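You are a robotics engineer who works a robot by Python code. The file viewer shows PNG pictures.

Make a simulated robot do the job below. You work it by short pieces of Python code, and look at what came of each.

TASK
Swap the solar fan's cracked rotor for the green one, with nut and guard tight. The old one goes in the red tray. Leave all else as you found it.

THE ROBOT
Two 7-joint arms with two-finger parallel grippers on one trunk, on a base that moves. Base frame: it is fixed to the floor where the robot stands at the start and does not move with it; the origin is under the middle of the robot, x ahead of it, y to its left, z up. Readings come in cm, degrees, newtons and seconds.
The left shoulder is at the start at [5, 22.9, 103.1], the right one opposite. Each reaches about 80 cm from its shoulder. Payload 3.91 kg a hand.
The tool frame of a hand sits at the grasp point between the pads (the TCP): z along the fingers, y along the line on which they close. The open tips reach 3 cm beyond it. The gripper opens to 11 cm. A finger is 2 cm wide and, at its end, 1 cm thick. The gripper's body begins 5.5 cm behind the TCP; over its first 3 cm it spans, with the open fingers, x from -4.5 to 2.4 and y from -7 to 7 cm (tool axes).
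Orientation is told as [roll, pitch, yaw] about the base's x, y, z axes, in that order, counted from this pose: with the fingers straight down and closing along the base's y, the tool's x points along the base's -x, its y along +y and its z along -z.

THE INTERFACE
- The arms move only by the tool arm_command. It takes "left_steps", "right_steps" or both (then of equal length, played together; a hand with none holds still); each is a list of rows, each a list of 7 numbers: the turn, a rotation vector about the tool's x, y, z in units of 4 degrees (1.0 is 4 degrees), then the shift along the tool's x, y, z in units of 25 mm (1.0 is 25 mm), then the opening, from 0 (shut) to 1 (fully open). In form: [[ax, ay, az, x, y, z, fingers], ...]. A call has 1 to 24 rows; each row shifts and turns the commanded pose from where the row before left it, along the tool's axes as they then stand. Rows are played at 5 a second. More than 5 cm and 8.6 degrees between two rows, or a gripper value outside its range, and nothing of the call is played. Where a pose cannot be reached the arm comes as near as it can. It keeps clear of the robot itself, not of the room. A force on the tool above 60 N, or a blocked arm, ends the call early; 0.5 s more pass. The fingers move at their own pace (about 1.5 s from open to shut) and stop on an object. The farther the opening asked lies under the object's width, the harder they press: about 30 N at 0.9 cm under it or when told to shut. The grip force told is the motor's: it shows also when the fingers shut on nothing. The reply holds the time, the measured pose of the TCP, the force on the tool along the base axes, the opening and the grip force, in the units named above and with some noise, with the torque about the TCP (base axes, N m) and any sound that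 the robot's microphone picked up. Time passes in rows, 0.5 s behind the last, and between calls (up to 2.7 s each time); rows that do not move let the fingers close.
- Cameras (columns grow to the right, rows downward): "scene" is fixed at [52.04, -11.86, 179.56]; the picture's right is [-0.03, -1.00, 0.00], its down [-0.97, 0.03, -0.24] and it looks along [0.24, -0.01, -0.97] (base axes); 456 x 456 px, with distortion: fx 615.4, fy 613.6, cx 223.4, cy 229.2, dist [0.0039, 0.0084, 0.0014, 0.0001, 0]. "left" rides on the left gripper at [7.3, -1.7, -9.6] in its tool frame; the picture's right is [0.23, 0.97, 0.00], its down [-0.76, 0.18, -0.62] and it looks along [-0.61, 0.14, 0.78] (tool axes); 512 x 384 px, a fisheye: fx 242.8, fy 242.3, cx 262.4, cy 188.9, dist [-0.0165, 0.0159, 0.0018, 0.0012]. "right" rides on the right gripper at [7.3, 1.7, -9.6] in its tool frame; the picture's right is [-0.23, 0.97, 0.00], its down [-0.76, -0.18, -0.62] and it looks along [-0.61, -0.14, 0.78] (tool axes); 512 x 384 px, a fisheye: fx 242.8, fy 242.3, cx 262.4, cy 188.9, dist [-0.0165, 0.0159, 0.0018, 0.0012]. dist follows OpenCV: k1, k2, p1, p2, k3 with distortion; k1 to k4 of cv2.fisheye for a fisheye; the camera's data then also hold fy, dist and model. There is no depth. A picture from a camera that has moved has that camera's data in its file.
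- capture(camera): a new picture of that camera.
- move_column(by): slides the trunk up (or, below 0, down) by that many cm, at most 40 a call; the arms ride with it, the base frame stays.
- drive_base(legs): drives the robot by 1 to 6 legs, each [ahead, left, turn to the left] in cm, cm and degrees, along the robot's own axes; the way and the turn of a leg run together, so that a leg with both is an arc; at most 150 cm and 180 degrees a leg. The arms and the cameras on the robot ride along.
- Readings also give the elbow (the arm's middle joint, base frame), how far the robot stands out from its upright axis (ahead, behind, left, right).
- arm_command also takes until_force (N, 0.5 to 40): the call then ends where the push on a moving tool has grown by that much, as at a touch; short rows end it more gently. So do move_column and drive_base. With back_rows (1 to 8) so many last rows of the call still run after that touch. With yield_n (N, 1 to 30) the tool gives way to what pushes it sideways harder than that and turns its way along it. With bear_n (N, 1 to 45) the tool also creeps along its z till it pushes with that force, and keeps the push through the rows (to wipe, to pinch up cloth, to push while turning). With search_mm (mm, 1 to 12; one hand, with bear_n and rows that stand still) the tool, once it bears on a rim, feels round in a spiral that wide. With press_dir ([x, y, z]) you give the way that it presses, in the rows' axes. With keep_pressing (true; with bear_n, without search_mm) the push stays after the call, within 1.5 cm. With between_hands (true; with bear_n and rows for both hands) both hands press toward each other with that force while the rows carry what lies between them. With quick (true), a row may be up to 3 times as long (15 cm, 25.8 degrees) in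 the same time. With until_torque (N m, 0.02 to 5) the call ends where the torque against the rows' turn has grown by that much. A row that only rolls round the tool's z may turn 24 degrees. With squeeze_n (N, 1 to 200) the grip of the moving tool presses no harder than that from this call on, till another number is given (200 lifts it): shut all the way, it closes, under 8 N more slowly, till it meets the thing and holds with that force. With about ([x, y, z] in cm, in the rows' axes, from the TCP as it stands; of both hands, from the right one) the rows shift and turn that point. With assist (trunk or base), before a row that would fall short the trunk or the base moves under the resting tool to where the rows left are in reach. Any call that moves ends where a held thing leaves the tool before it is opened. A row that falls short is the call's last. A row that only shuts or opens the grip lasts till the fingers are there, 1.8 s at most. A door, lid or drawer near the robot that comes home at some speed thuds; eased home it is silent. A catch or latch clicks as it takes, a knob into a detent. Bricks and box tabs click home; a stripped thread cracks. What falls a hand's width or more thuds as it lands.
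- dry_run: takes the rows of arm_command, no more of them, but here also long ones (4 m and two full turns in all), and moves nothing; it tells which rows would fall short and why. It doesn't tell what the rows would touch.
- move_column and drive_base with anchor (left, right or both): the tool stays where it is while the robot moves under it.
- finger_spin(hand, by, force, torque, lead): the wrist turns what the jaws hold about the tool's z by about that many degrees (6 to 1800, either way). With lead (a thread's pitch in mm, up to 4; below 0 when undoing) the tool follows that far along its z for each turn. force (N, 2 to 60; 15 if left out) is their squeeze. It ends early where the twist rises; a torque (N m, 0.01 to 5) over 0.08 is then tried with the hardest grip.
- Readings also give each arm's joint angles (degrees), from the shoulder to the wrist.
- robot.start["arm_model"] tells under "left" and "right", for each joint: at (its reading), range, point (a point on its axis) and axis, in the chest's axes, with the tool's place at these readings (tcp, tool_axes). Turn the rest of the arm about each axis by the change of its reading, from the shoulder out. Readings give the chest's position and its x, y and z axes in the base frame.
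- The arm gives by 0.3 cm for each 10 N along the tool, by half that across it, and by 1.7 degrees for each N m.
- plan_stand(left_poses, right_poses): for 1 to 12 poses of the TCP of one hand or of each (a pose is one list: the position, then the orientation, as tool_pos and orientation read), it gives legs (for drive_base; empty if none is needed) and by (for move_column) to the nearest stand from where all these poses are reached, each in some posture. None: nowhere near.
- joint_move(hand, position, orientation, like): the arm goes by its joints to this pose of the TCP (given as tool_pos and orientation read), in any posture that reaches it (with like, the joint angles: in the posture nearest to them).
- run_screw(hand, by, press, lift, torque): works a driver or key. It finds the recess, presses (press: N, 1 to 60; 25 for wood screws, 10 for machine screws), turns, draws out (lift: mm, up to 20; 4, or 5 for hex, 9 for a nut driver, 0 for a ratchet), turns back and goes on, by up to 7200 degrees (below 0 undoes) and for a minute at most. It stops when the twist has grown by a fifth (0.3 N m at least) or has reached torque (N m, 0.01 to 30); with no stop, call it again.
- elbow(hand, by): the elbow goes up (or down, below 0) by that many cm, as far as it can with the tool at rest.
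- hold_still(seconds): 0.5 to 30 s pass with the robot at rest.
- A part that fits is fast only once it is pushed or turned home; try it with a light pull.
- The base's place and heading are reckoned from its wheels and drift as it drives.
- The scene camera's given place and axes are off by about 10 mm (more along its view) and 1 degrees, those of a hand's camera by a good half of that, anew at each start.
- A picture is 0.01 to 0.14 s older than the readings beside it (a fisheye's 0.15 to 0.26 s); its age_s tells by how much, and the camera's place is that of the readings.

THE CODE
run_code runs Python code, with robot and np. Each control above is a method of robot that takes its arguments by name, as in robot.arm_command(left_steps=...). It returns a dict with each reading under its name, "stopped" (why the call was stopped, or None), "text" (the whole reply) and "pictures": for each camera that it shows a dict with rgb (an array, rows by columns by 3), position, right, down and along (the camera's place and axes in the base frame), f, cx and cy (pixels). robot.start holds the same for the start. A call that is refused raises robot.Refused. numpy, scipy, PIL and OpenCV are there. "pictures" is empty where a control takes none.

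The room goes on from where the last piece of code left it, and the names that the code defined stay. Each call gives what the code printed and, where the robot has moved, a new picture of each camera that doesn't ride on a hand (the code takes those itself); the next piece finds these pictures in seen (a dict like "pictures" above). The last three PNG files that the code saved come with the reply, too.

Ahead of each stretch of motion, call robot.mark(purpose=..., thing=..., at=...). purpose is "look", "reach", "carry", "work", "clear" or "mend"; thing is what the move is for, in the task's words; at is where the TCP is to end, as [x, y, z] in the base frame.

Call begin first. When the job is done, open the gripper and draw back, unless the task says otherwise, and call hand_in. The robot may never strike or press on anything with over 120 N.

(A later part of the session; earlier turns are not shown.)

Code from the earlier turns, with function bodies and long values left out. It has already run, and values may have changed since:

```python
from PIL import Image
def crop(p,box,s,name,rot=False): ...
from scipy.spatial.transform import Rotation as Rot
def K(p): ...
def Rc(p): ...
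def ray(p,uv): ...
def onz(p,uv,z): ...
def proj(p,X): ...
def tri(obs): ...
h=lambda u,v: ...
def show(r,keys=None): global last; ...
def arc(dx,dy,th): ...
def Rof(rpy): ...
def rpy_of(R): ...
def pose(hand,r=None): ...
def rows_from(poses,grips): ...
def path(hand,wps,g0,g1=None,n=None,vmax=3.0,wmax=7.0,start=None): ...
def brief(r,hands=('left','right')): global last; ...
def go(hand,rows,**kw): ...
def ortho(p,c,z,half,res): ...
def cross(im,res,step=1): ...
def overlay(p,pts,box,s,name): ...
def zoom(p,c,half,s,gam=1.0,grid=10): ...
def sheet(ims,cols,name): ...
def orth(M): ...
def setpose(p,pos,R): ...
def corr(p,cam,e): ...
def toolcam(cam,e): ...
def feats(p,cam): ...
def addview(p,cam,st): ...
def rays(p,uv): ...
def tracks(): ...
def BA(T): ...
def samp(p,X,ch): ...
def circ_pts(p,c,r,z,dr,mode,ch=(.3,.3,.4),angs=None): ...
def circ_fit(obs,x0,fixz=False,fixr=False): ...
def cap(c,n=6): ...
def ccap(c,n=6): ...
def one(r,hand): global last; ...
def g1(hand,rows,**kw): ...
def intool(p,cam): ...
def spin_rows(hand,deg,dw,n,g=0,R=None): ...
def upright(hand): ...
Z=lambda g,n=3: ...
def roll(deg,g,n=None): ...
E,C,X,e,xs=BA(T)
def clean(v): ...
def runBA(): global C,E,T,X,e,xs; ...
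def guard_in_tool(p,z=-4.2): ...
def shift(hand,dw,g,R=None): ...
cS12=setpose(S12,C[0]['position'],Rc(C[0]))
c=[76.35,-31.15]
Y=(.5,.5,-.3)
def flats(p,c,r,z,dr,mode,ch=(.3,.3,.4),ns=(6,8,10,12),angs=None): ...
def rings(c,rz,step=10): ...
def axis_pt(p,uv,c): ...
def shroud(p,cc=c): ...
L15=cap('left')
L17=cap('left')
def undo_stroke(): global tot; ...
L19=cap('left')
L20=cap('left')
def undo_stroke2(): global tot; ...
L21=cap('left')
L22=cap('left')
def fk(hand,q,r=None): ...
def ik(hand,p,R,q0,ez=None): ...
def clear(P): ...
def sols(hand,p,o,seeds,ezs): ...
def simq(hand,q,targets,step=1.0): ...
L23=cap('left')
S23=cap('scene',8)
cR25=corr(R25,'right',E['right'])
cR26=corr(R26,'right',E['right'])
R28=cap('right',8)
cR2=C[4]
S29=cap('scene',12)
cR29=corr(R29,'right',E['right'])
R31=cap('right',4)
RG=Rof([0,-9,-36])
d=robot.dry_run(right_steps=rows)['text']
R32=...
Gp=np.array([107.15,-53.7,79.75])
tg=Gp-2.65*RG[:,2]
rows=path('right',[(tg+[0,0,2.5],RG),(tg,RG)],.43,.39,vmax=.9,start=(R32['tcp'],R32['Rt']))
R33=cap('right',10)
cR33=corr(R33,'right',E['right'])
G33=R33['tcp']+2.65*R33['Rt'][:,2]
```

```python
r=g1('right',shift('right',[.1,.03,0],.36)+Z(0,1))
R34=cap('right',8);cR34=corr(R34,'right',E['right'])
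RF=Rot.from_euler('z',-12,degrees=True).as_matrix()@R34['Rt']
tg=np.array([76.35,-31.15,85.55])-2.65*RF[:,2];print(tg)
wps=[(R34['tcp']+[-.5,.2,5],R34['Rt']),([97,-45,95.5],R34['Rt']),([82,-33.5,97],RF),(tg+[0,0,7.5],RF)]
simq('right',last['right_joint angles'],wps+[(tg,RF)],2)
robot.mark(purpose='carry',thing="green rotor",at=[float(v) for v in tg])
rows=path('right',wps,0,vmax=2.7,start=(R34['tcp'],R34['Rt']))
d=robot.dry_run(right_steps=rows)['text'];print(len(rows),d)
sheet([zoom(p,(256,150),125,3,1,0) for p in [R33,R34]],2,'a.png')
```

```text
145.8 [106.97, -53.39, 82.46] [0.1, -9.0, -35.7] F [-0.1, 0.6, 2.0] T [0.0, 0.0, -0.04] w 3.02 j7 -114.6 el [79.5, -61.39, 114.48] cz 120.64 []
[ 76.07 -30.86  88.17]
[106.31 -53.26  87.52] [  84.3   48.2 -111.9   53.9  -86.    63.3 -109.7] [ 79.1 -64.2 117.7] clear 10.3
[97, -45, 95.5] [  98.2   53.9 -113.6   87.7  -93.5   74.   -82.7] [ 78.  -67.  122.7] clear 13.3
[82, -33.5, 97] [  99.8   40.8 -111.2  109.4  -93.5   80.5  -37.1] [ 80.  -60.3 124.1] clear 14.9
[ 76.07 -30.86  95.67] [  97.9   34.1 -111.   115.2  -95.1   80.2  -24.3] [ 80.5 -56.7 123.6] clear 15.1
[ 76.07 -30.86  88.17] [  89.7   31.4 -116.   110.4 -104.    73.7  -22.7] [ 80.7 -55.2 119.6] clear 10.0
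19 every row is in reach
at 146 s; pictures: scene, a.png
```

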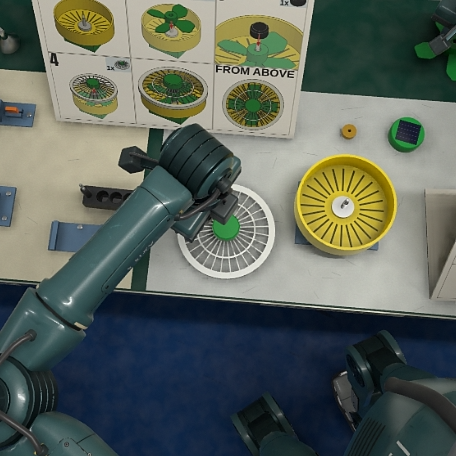

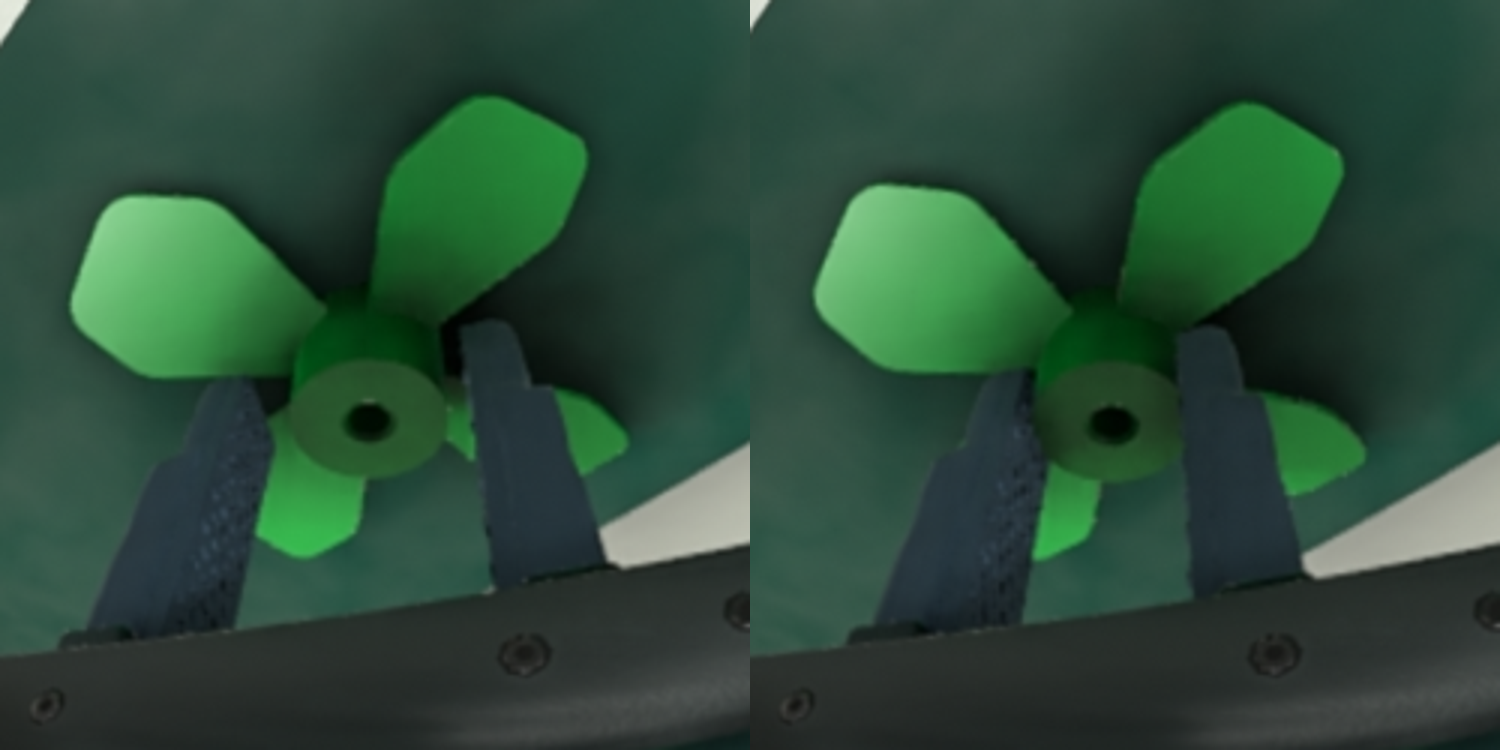

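```python
wps[-2]=([80.5,-32.8,96],RF);wps[-1]=(tg+[0,0,5.3],RF)
rows=path('right',wps,0,vmax=2.6,start=(R34['tcp'],R34['Rt']))
r=g1('right',rows+Z(0,2));print(last['right_joint angles'],clear(fk('right',last['right_joint angles'])[2]))
R35=cap('right',12);cR35=corr(R35,'right',E['right']);crop(R35,(100,0,420,280),3.5,'a.png');L35=cap('left');S35=cap('scene')
G35=R35['tcp']+2.65*R35['Rt'][:,2];print(G35,rpy_of(R35['Rt']),shroud(cR35))
def hubfit(p,G):
    z=G[2]+.55
    uv=circ_pts(p,G,.52,z,.25,'up',(0,1,0),np.arange(0,360,10))
    return circ_fit([(p,uv)],[G[0],G[1],z,.52],fixz=True)
print(hubfit(cR35,G35))
Image.fromarray(cross(ortho(cR35,G35,G35[2]+.55,4,.01),.01)).save('b.png')
Image.fromarray(zoom(L35,(350,210),60,8,1,0)).save('c.png')
```

```text
150.3 [76.12, -30.5, 93.06] [0.0, -9.3, -47.5] F [0.1, -0.1, 1.0] T [0.01, 0.01, 0.0] w 3.02 j7 -23.7 el [80.78, -55.57, 123.27] cz 120.64 []
[96.7, 32.0, -114.6, 113.2, -97.1, 76.9, -23.7] 13.812911008225962
[ 76.35 -30.92  90.42] [ -0.01  -9.2  -47.46] (array([ 76.31, -31.09,  86.6 ,   7.53]), np.float64(0.4273937969194738))
(array([ 76.42, -31.04,  90.97,   0.49]), np.float64(0.34994937081901134))
at 150 s; pictures: scene, a.png, b.png, c.png
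```

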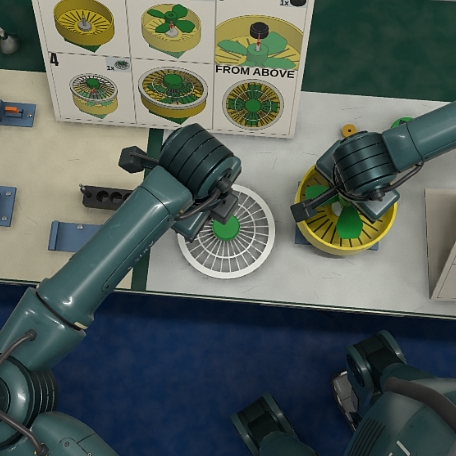

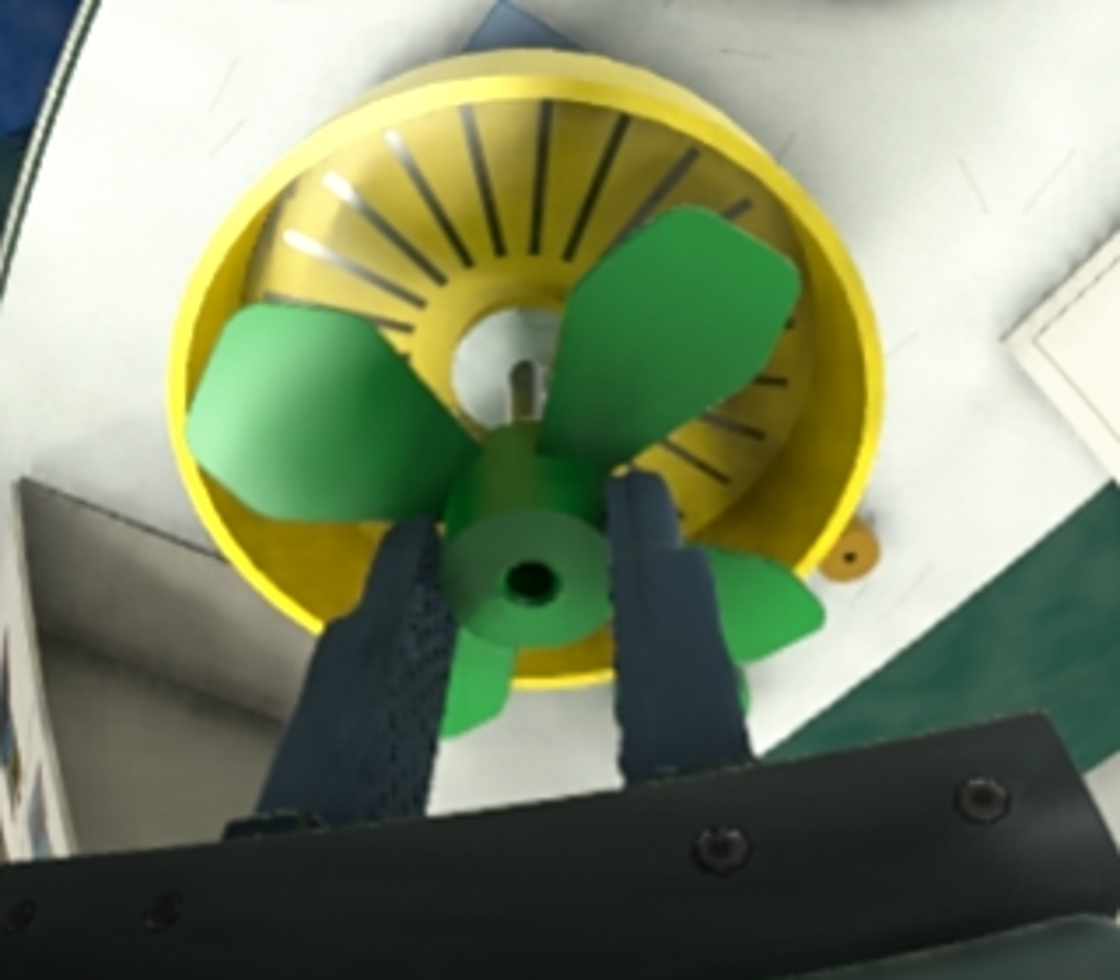

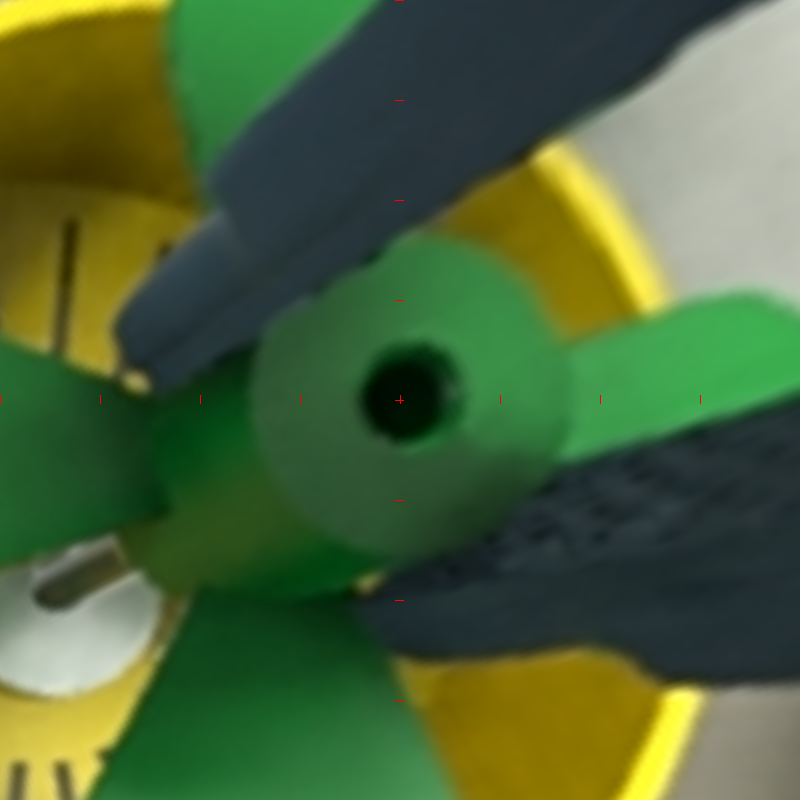

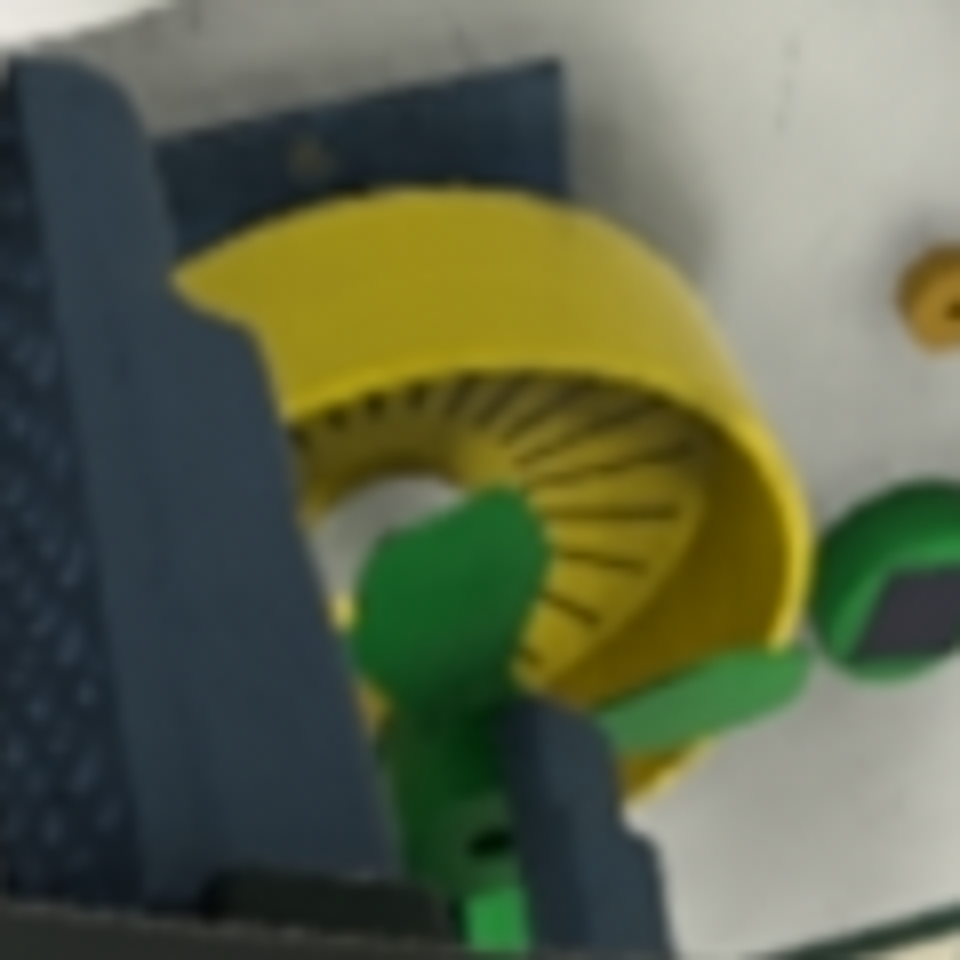

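```python
cR28=corr(R28,'right',E['right']);cS29=setpose(S29,C[0]['position'],Rc(C[0]))
hub=np.array([76.39,-31.04])
ims=[cross(ortho(cR35,hub,83.35,3,.01),.01),cross(ortho(cR28,R28['tcp'],83.35,3,.01),.01)]
sheet(ims,2,'a.png');print(R28['tcp'],shroud(cR28))
overlay(cR35,rings(hub,[(7.38,86.65),(7.72,86.65)],5)+[[*hub,z] for z in np.arange(83.35,91.1,.4)],(140,10,370,210),5,'b.png')
```

```text
[ 76.32 -31.04  92.47] (array([ 76.36, -31.05,  86.76,   7.53]), np.float64(0.442213064042588))
at 150 s; pictures: a.png, b.png
```

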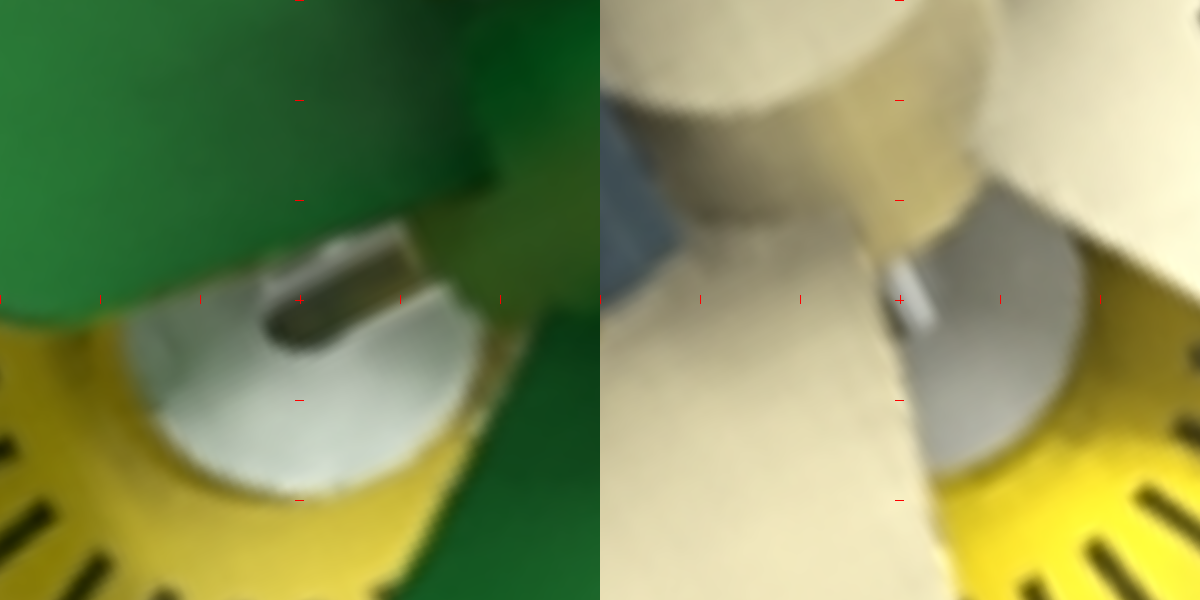

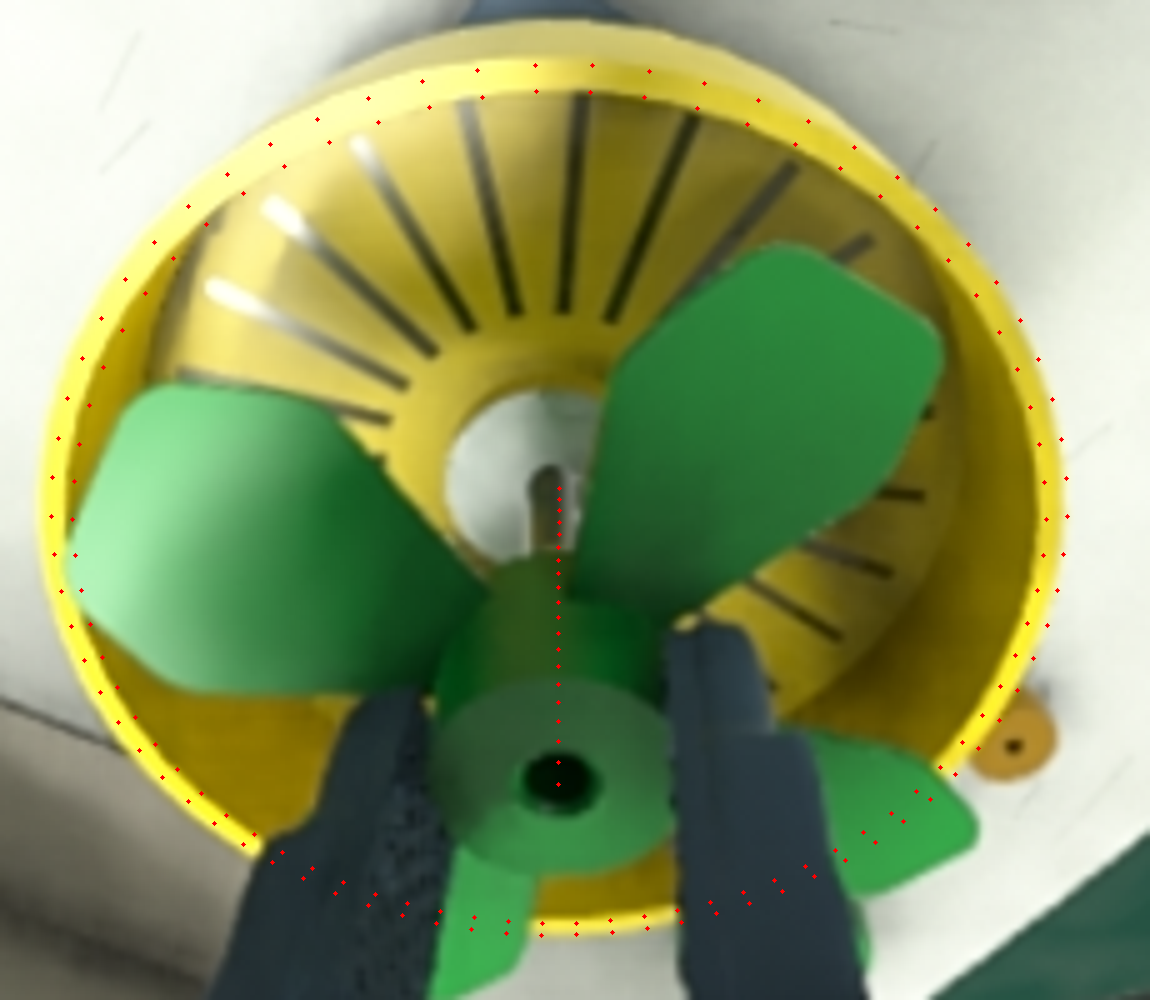

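```python
robot.mark(purpose='work',thing="green rotor",at=[76,-30.7,88.1])
rows=shift('right',[-.1,-.04,-.25],0)
for d in [.25,.2,.2,.2,.2,.2]+[.3]*10+[.2]*6: rows+=shift('right',[0,0,-d],0)
r=g1('right',rows,until_force=6)
R36=cap('right',10);cR36=corr(R36,'right',E['right']);crop(R36,(100,0,420,280),3.5,'a.png');print(R36['tcp'])
```

```text
155.0 [76.15, -30.88, 88.3] [0.0, -9.2, -47.6] F [-0.3, -0.7, 0.8] T [-0.03, 0.02, 0.0] w 3.02 j7 -22.6 el [80.68, -54.86, 120.24] cz 120.63 ["stopped in row 21 (right hand): the force on the tool changed by as much as was asked; the commanded pose now lies on the row's line, as far along as the tool got"]
[ 76.17 -30.73  88.14]
at 155 s; pictures: scene, a.png
```

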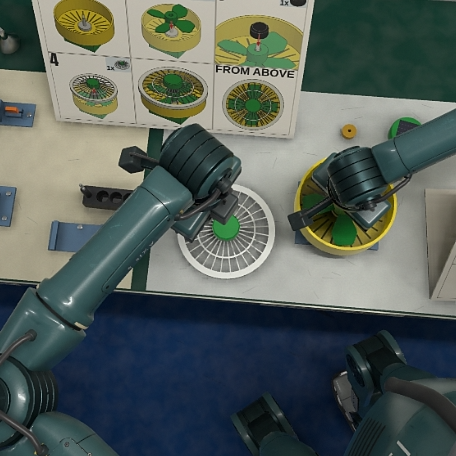

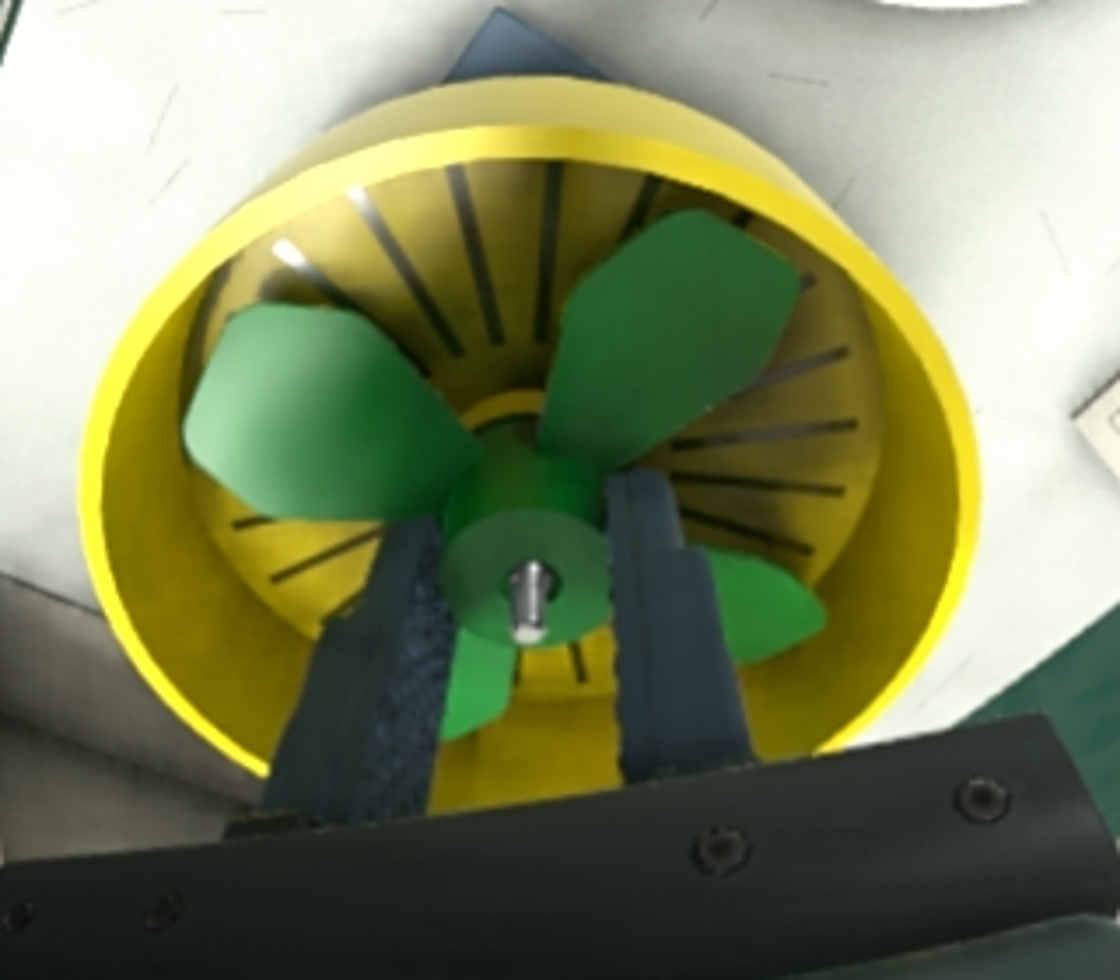

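```python
q=lambda u,v:(100+(u+.5)/3.5-.5,(v+.5)/3.5-.5)
ls=[]
for p,a,b in [(cR26,q(534,571),q(531,606)),(cR36,q(531,582),q(528,633))]:
    Hc=onz(p,a,86.1);ls.append(axis_pt(p,b,Hc)[2]-86.1);print(Hc,ls[-1])
if ls[1]>ls[0]-.12:
    robot.mark(purpose='clear',thing="green rotor",at=[81,-52,119])
    r=g1('right',Z(.43,1))
    p,R=pose('right')
    wps=[(p+[0,0,6],R),([79,-35,109],[0,-3,-15]),([80.5,-44,117],[0,0,15]),([81,-52,119],[0,0,27])]
    simq('right',last['right_joint angles'],wps,2)
    rows=path('right',wps,.43,.8,vmax=3)
    d=robot.dry_run(right_steps=rows)['text'];print(len(rows),d)
    if 'every row' in d:
        r=g1('right',rows);print(last['right_joint angles'])
        S37=cap('scene',8);L37=cap('left',8);R37=cap('right')
        sheet([zoom(S23,(347,204),56,5,1,0),zoom(S37,(347,204),56,5,1,0),zoom(L23,(350,215),56,5,1,0),zoom(L37,(350,215),56,5,1,0)],2,'a.png');crop(R37,(0,0,512,384),2,'b.png')
```

```text
[ 76.46 -31.18  86.1 ] 1.0812324893835523
[ 76.48 -31.09  86.1 ] 1.233823836870556
155.5 [76.19, -30.85, 88.34] [0.1, -9.2, -47.6] F [0.1, 0.3, 1.0] T [0.01, 0.02, -0.01] w 4.7 j7 -22.6 el [80.68, -54.86, 120.24] cz 120.64 []
[ 76.19 -30.85  94.34] [  97.8   33.  -113.5  114.2  -96.    78.2  -24.1] [ 80.5 -56.1 123.5] clear 10.5
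[79, -35, 109] [ 112.9   48.4 -102.8  116.7  -77.4   88.3  -71.6] [ 77.8 -64.8 128.8] clear 14.5
[80.5, -44, 117] [ 120.5   63.4  -96.1  115.2  -68.3  103.2 -114.4] [ 73.9 -72.4 128.4] clear 22.8
[81, -52, 119] [ 124.    75.8  -93.6  115.5  -68.8  112.4 -136.2] [ 70.2 -77.3 125.9] clear 21.9
17 every row is in reach
159.3 [80.7, -52.16, 118.97] [0.0, 0.0, 26.9] F [0.0, 0.2, -0.5] T [-0.01, 0.0, -0.01] w 8.83 j7 -135.7 el [70.21, -77.32, 125.82] cz 120.62 []
[122.5, 76.0, -91.8, 116.0, -68.8, 112.8, -135.7]
at 159 s; pictures: scene, a.png, b.png
```

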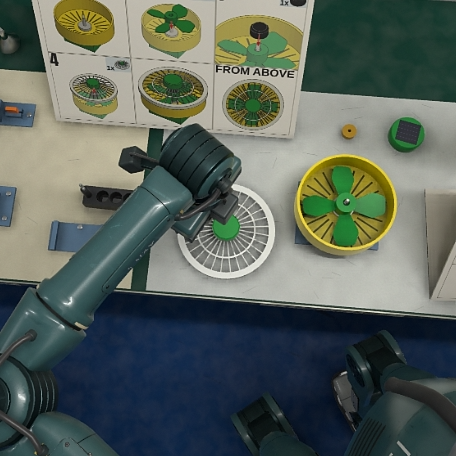

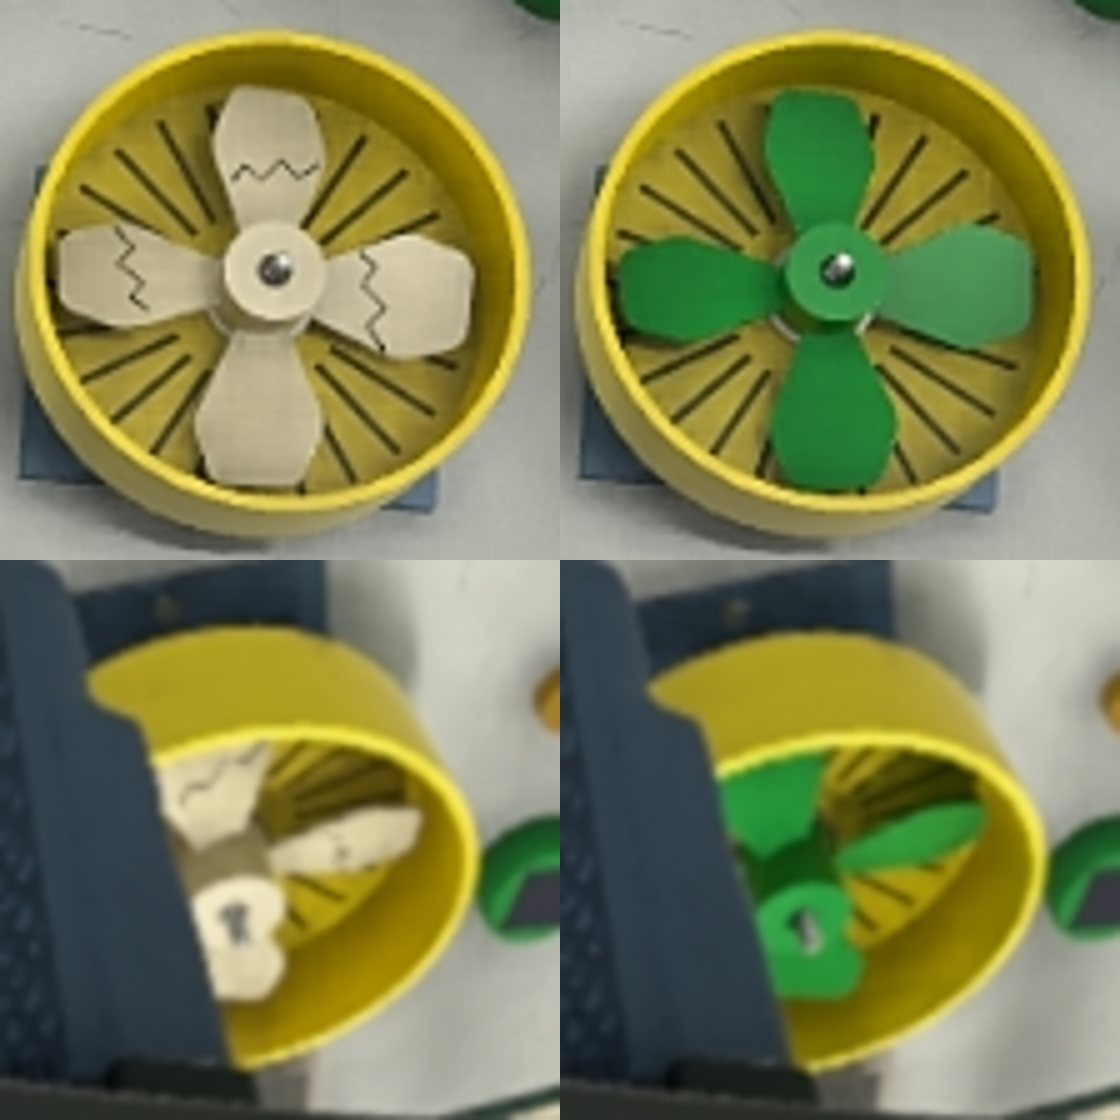

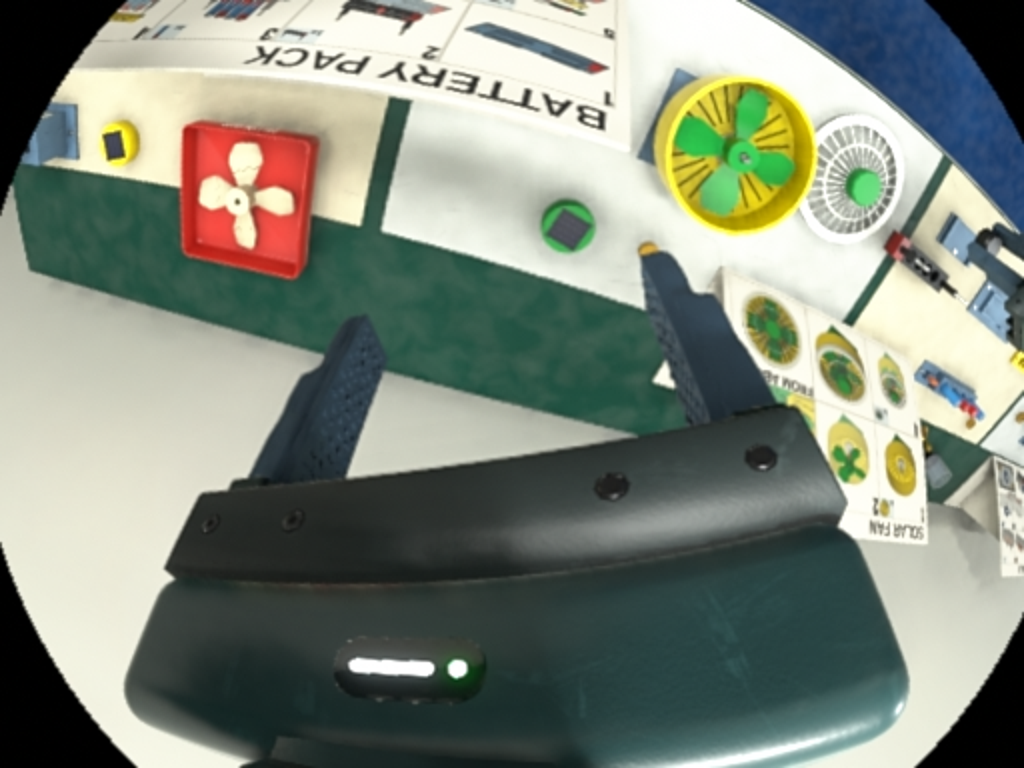

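```python
robot.mark(purpose='carry',thing="nut",at=[76.27,-31.12,90.1])
RN=Rof([0,0,-87.8])
rows=path('left',[([75.7,-27.5,97],[0,0,-95]),([76.27,-31.12,92.2],RN)],0,vmax=2.5,start=(L37['tcp'],L37['Rt']))
r=g1('left',rows+Z(0,2))
L38=cap('left',10)
def rel(p):
    q=corr(p,'left',E['left'])
    uv=circ_pts(q,c,7.38,86.75,.35,'up',Y,np.arange(0,360,2));s,er=circ_fit([(q,uv)],[*c,86.75,7.38],fixr=True)
    P=np.array([onz(q,u,s[2]) for u in uv]);ok=np.abs(np.hypot(P[:,0]-s[0],P[:,1]-s[1])-7.38)<.06
    s,er=circ_fit([(q,uv[ok])],s,fixr=True)
    tip=p['tcp']+3.55*p['Rt'][:,2]
    return s[:3]-tip,round(er,2),int(ok.sum()),p['tcp'],rpy_of(p['Rt'])
for p in [L15,L17,L19,L20,L21,L22,L38]:print(rel(p))
sheet([zoom(p,(262,150),62,5,.7,0) for p in [L21,L22,L38]],3,'a.png')
```

```text
162.3 [76.44, -31.07, 92.33] [-0.1, -0.1, -88.0] F [0.8, -0.2, 0.5] T [0.0, -0.04, -0.03] w 2.64 j7 148.5 el [58.61, -7.17, 113.84] cz 120.62 []
(array([0.02, 0.01, 0.61]), np.float64(0.11), 157, array([ 76.27, -31.16,  89.63]), array([ -0.22,   0.01, -21.75]))
(array([-0.  , -0.03,  0.54]), np.float64(0.15), 154, array([ 76.3 , -31.19,  89.8 ]), array([ -0.32,  -0.33, -87.48]))
(array([0.01, 0.03, 0.4 ]), np.float64(0.19), 152, array([ 76.28, -31.12,  89.86]), array([ -0.3 ,  -0.31, -87.74]))
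(array([ 0.04, -0.02,  0.44]), np.float64(0.16), 157, array([ 76.26, -31.25,  89.87]), array([ -0.33,  -0.14, -87.96]))
(array([ 0.06, -0.04,  0.07]), np.float64(0.13), 157, array([ 76.17, -31.08,  90.24]), array([  0.02,  -0.27, -87.85]))
(array([ 0.01, -0.04, -2.88]), np.float64(0.11), 151, array([ 76.26, -31.07,  92.98]), array([ -0.05,  -0.28, -87.89]))
(array([-0.1 , -0.09, -2.05]), np.float64(0.1), 158, array([ 76.33, -31.14,  92.27]), array([  0.03,  -0.02, -88.05]))
at 162 s; pictures: scene, a.png
```

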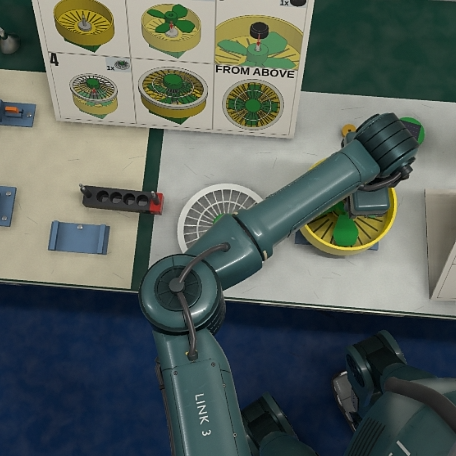

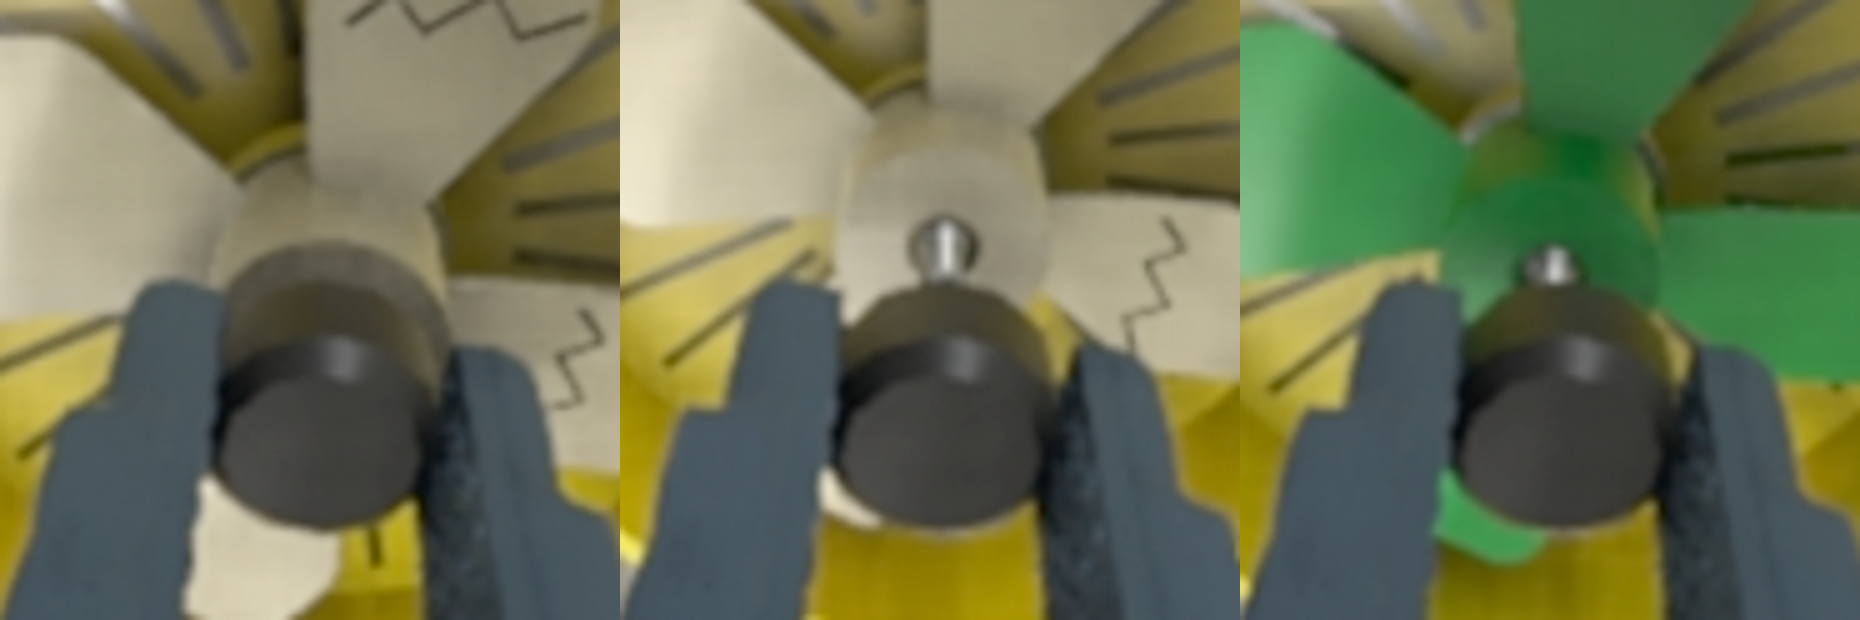

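```python
rows=shift('left',[-.13,-.06,-.2],0)
for d in [.3,.3,.3]+[.15]*12: rows+=shift('left',[0,0,-d],0)
r=g1('left',rows,until_force=4)
L39=cap('left',10);print(rel(L39))
sheet([zoom(p,(262,150),62,5,.7,0) for p in [L20,L39]],2,'a.png')
```

```text
165.6 [76.42, -31.16, 90.08] [-0.2, -0.1, -88.1] F [0.1, 0.3, 1.0] T [0.0, 0.05, -0.03] w 2.64 j7 147.9 el [58.09, -7.63, 112.37] cz 120.62 ["stopped in row 14 (left hand): the force on the tool changed by as much as was asked; the commanded pose now lies on the row's line, as far along as the tool got"]
(array([ 0.02, -0.02,  0.28]), np.float64(0.12), 153, array([ 76.16, -31.26,  90.03]), array([ -0.22,  -0.  , -88.07]))
at 166 s; pictures: scene, a.png
```

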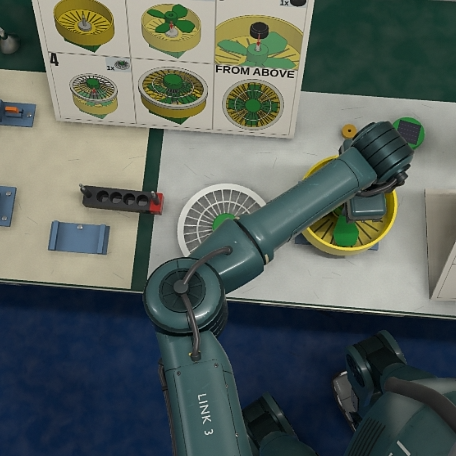

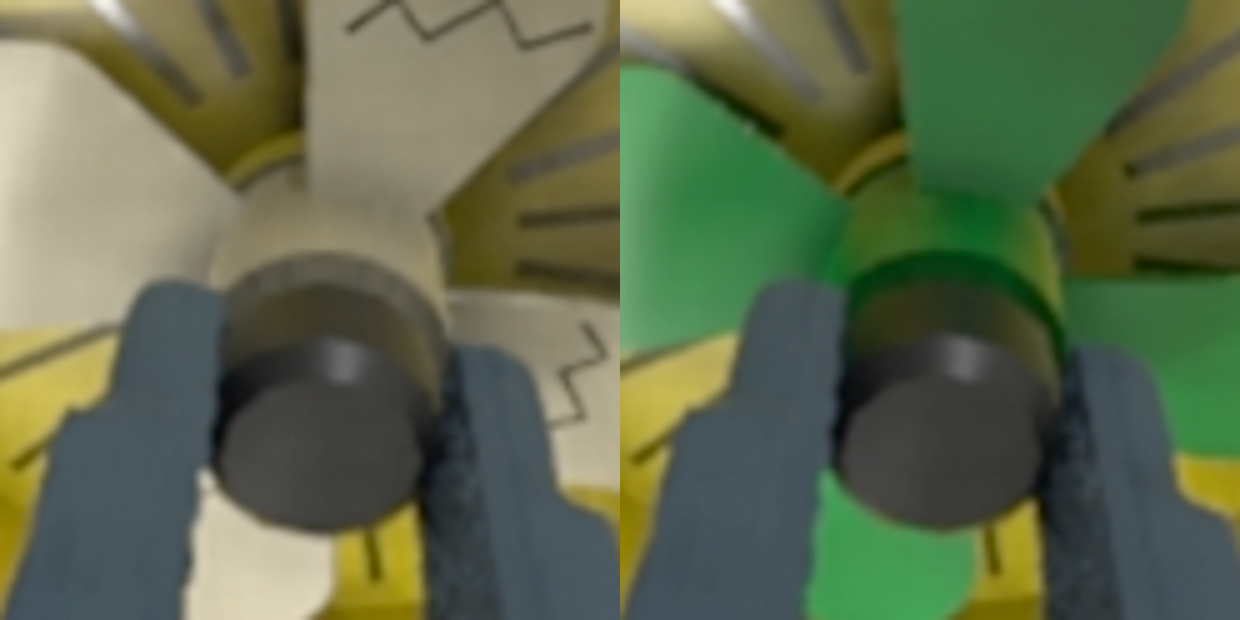

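```python
robot.mark(purpose='work',thing="nut",at=[76.27,-31.15,89.6])
def screw_rows(deg,n,push,lead):
    rows=roll(-deg,0,n)
    for i in range(n): rows[i][5]=(lead*rows[i][2]*4/360+(push/2 if i<2 else 0))/2.5
    return rows
r=g1('left',screw_rows(300,22,.12,.12)+Z(0,2),until_torque=.15);on=300
L40=cap('left');print(rel(L40))
if not r['stopped']:
    r=g1('left',shift('left',[0,0,-.12],0)*2+Z(0,3))
    L41=cap('left');print(rel(L41))
    sheet([zoom(p,(262,150),62,5,.7,0) for p in [L39,L40,L41]],3,'a.png')
```

```text
170.6 [76.26, -31.03, 89.96] [-0.2, 0.2, -27.6] F [0.4, 0.2, 0.8] T [-0.23, 0.24, 0.01] w 2.64 j7 -150.4 el [58.98, -7.92, 116.24] cz 120.62 []
(array([0.04, 0.02, 0.36]), np.float64(0.14), 157, array([ 76.21, -31.24,  89.98]), array([ -0.23,   0.21, -27.57]))
171.6 [76.27, -31.02, 89.95] [-0.1, 0.2, -27.5] F [1.5, 0.8, 4.6] T [-0.16, 0.23, 0.02] w 2.64 j7 -150.4 el [58.98, -7.92, 116.24] cz 120.62 []
(array([0.03, 0.01, 0.36]), np.float64(0.15), 156, array([ 76.25, -31.2 ,  89.9 ]), array([ -0.16,   0.24, -27.57]))
at 172 s; pictures: scene, a.png
```

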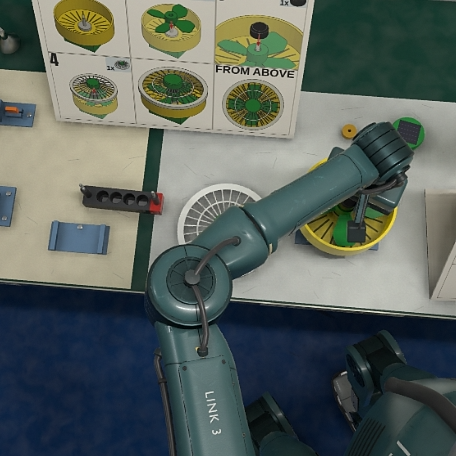

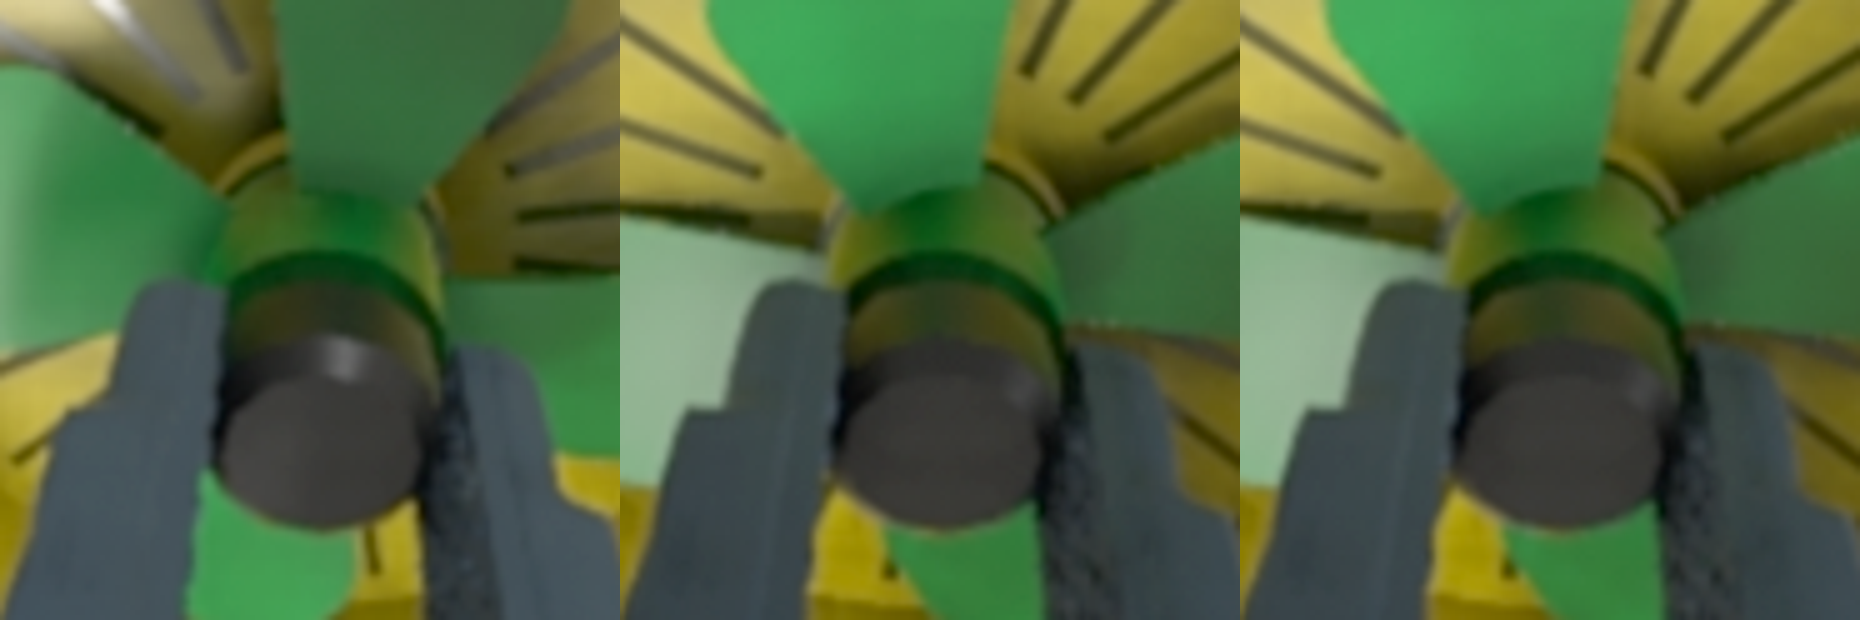

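```python
def regrip(g,back=300,up=0,**kw):
    F=np.array(last['left_wrist_force'])
    return g1('left',Z(g,1)+shift('left',[F[0]*.008,F[1]*.008,F[2]*.03+up],g)+roll(back,g)+Z(0,1),**kw)
for i in range(2):
    r=regrip(.32)
    r=g1('left',screw_rows(300,20,.03,.12)+Z(0,2),until_torque=.15);on+=300
    L42=cap('left');print(on,rel(L42))
    if r['stopped']:break
sheet([zoom(p,(262,150),62,5,.7,0) for p in [L40,L42,L15]],3,'a.png')
```

```text
176.7 [76.28, -31.06, 89.91] [0.0, -0.2, -87.7] F [-2.1, 0.1, -0.6] T [-0.04, -0.02, 0.04] w 2.65 j7 148.7 el [58.07, -7.3, 113.21] cz 120.62 []
181.2 [76.29, -31.19, 89.9] [-0.1, -0.2, -28.2] F [0.8, -0.1, 5.6] T [0.04, 0.03, 0.03] w 2.64 j7 -150.9 el [58.93, -7.78, 116.33] cz 120.62 []
600 (array([-0.01,  0.02,  0.48]), np.float64(0.12), 154, array([ 76.31, -31.18,  89.78]), array([ -0.14,  -0.12, -28.22]))
186.8 [76.29, -31.2, 89.93] [0.0, -0.1, -88.1] F [-1.9, 0.4, -0.6] T [-0.04, 0.02, 0.03] w 2.65 j7 148.7 el [58.43, -7.59, 114.01] cz 120.62 []
191.3 [76.28, -31.19, 89.85] [0.0, -0.2, -28.2] F [-0.4, 0.4, 3.3] T [0.03, 0.02, 0.01] w 2.64 j7 -150.8 el [59.17, -7.83, 116.39] cz 120.62 []
900 (array([0.01, 0.01, 0.54]), np.float64(0.13), 158, array([ 76.31, -31.19,  89.72]), array([ -0.11,  -0.05, -28.19]))
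at 191 s; pictures: scene, a.png
```

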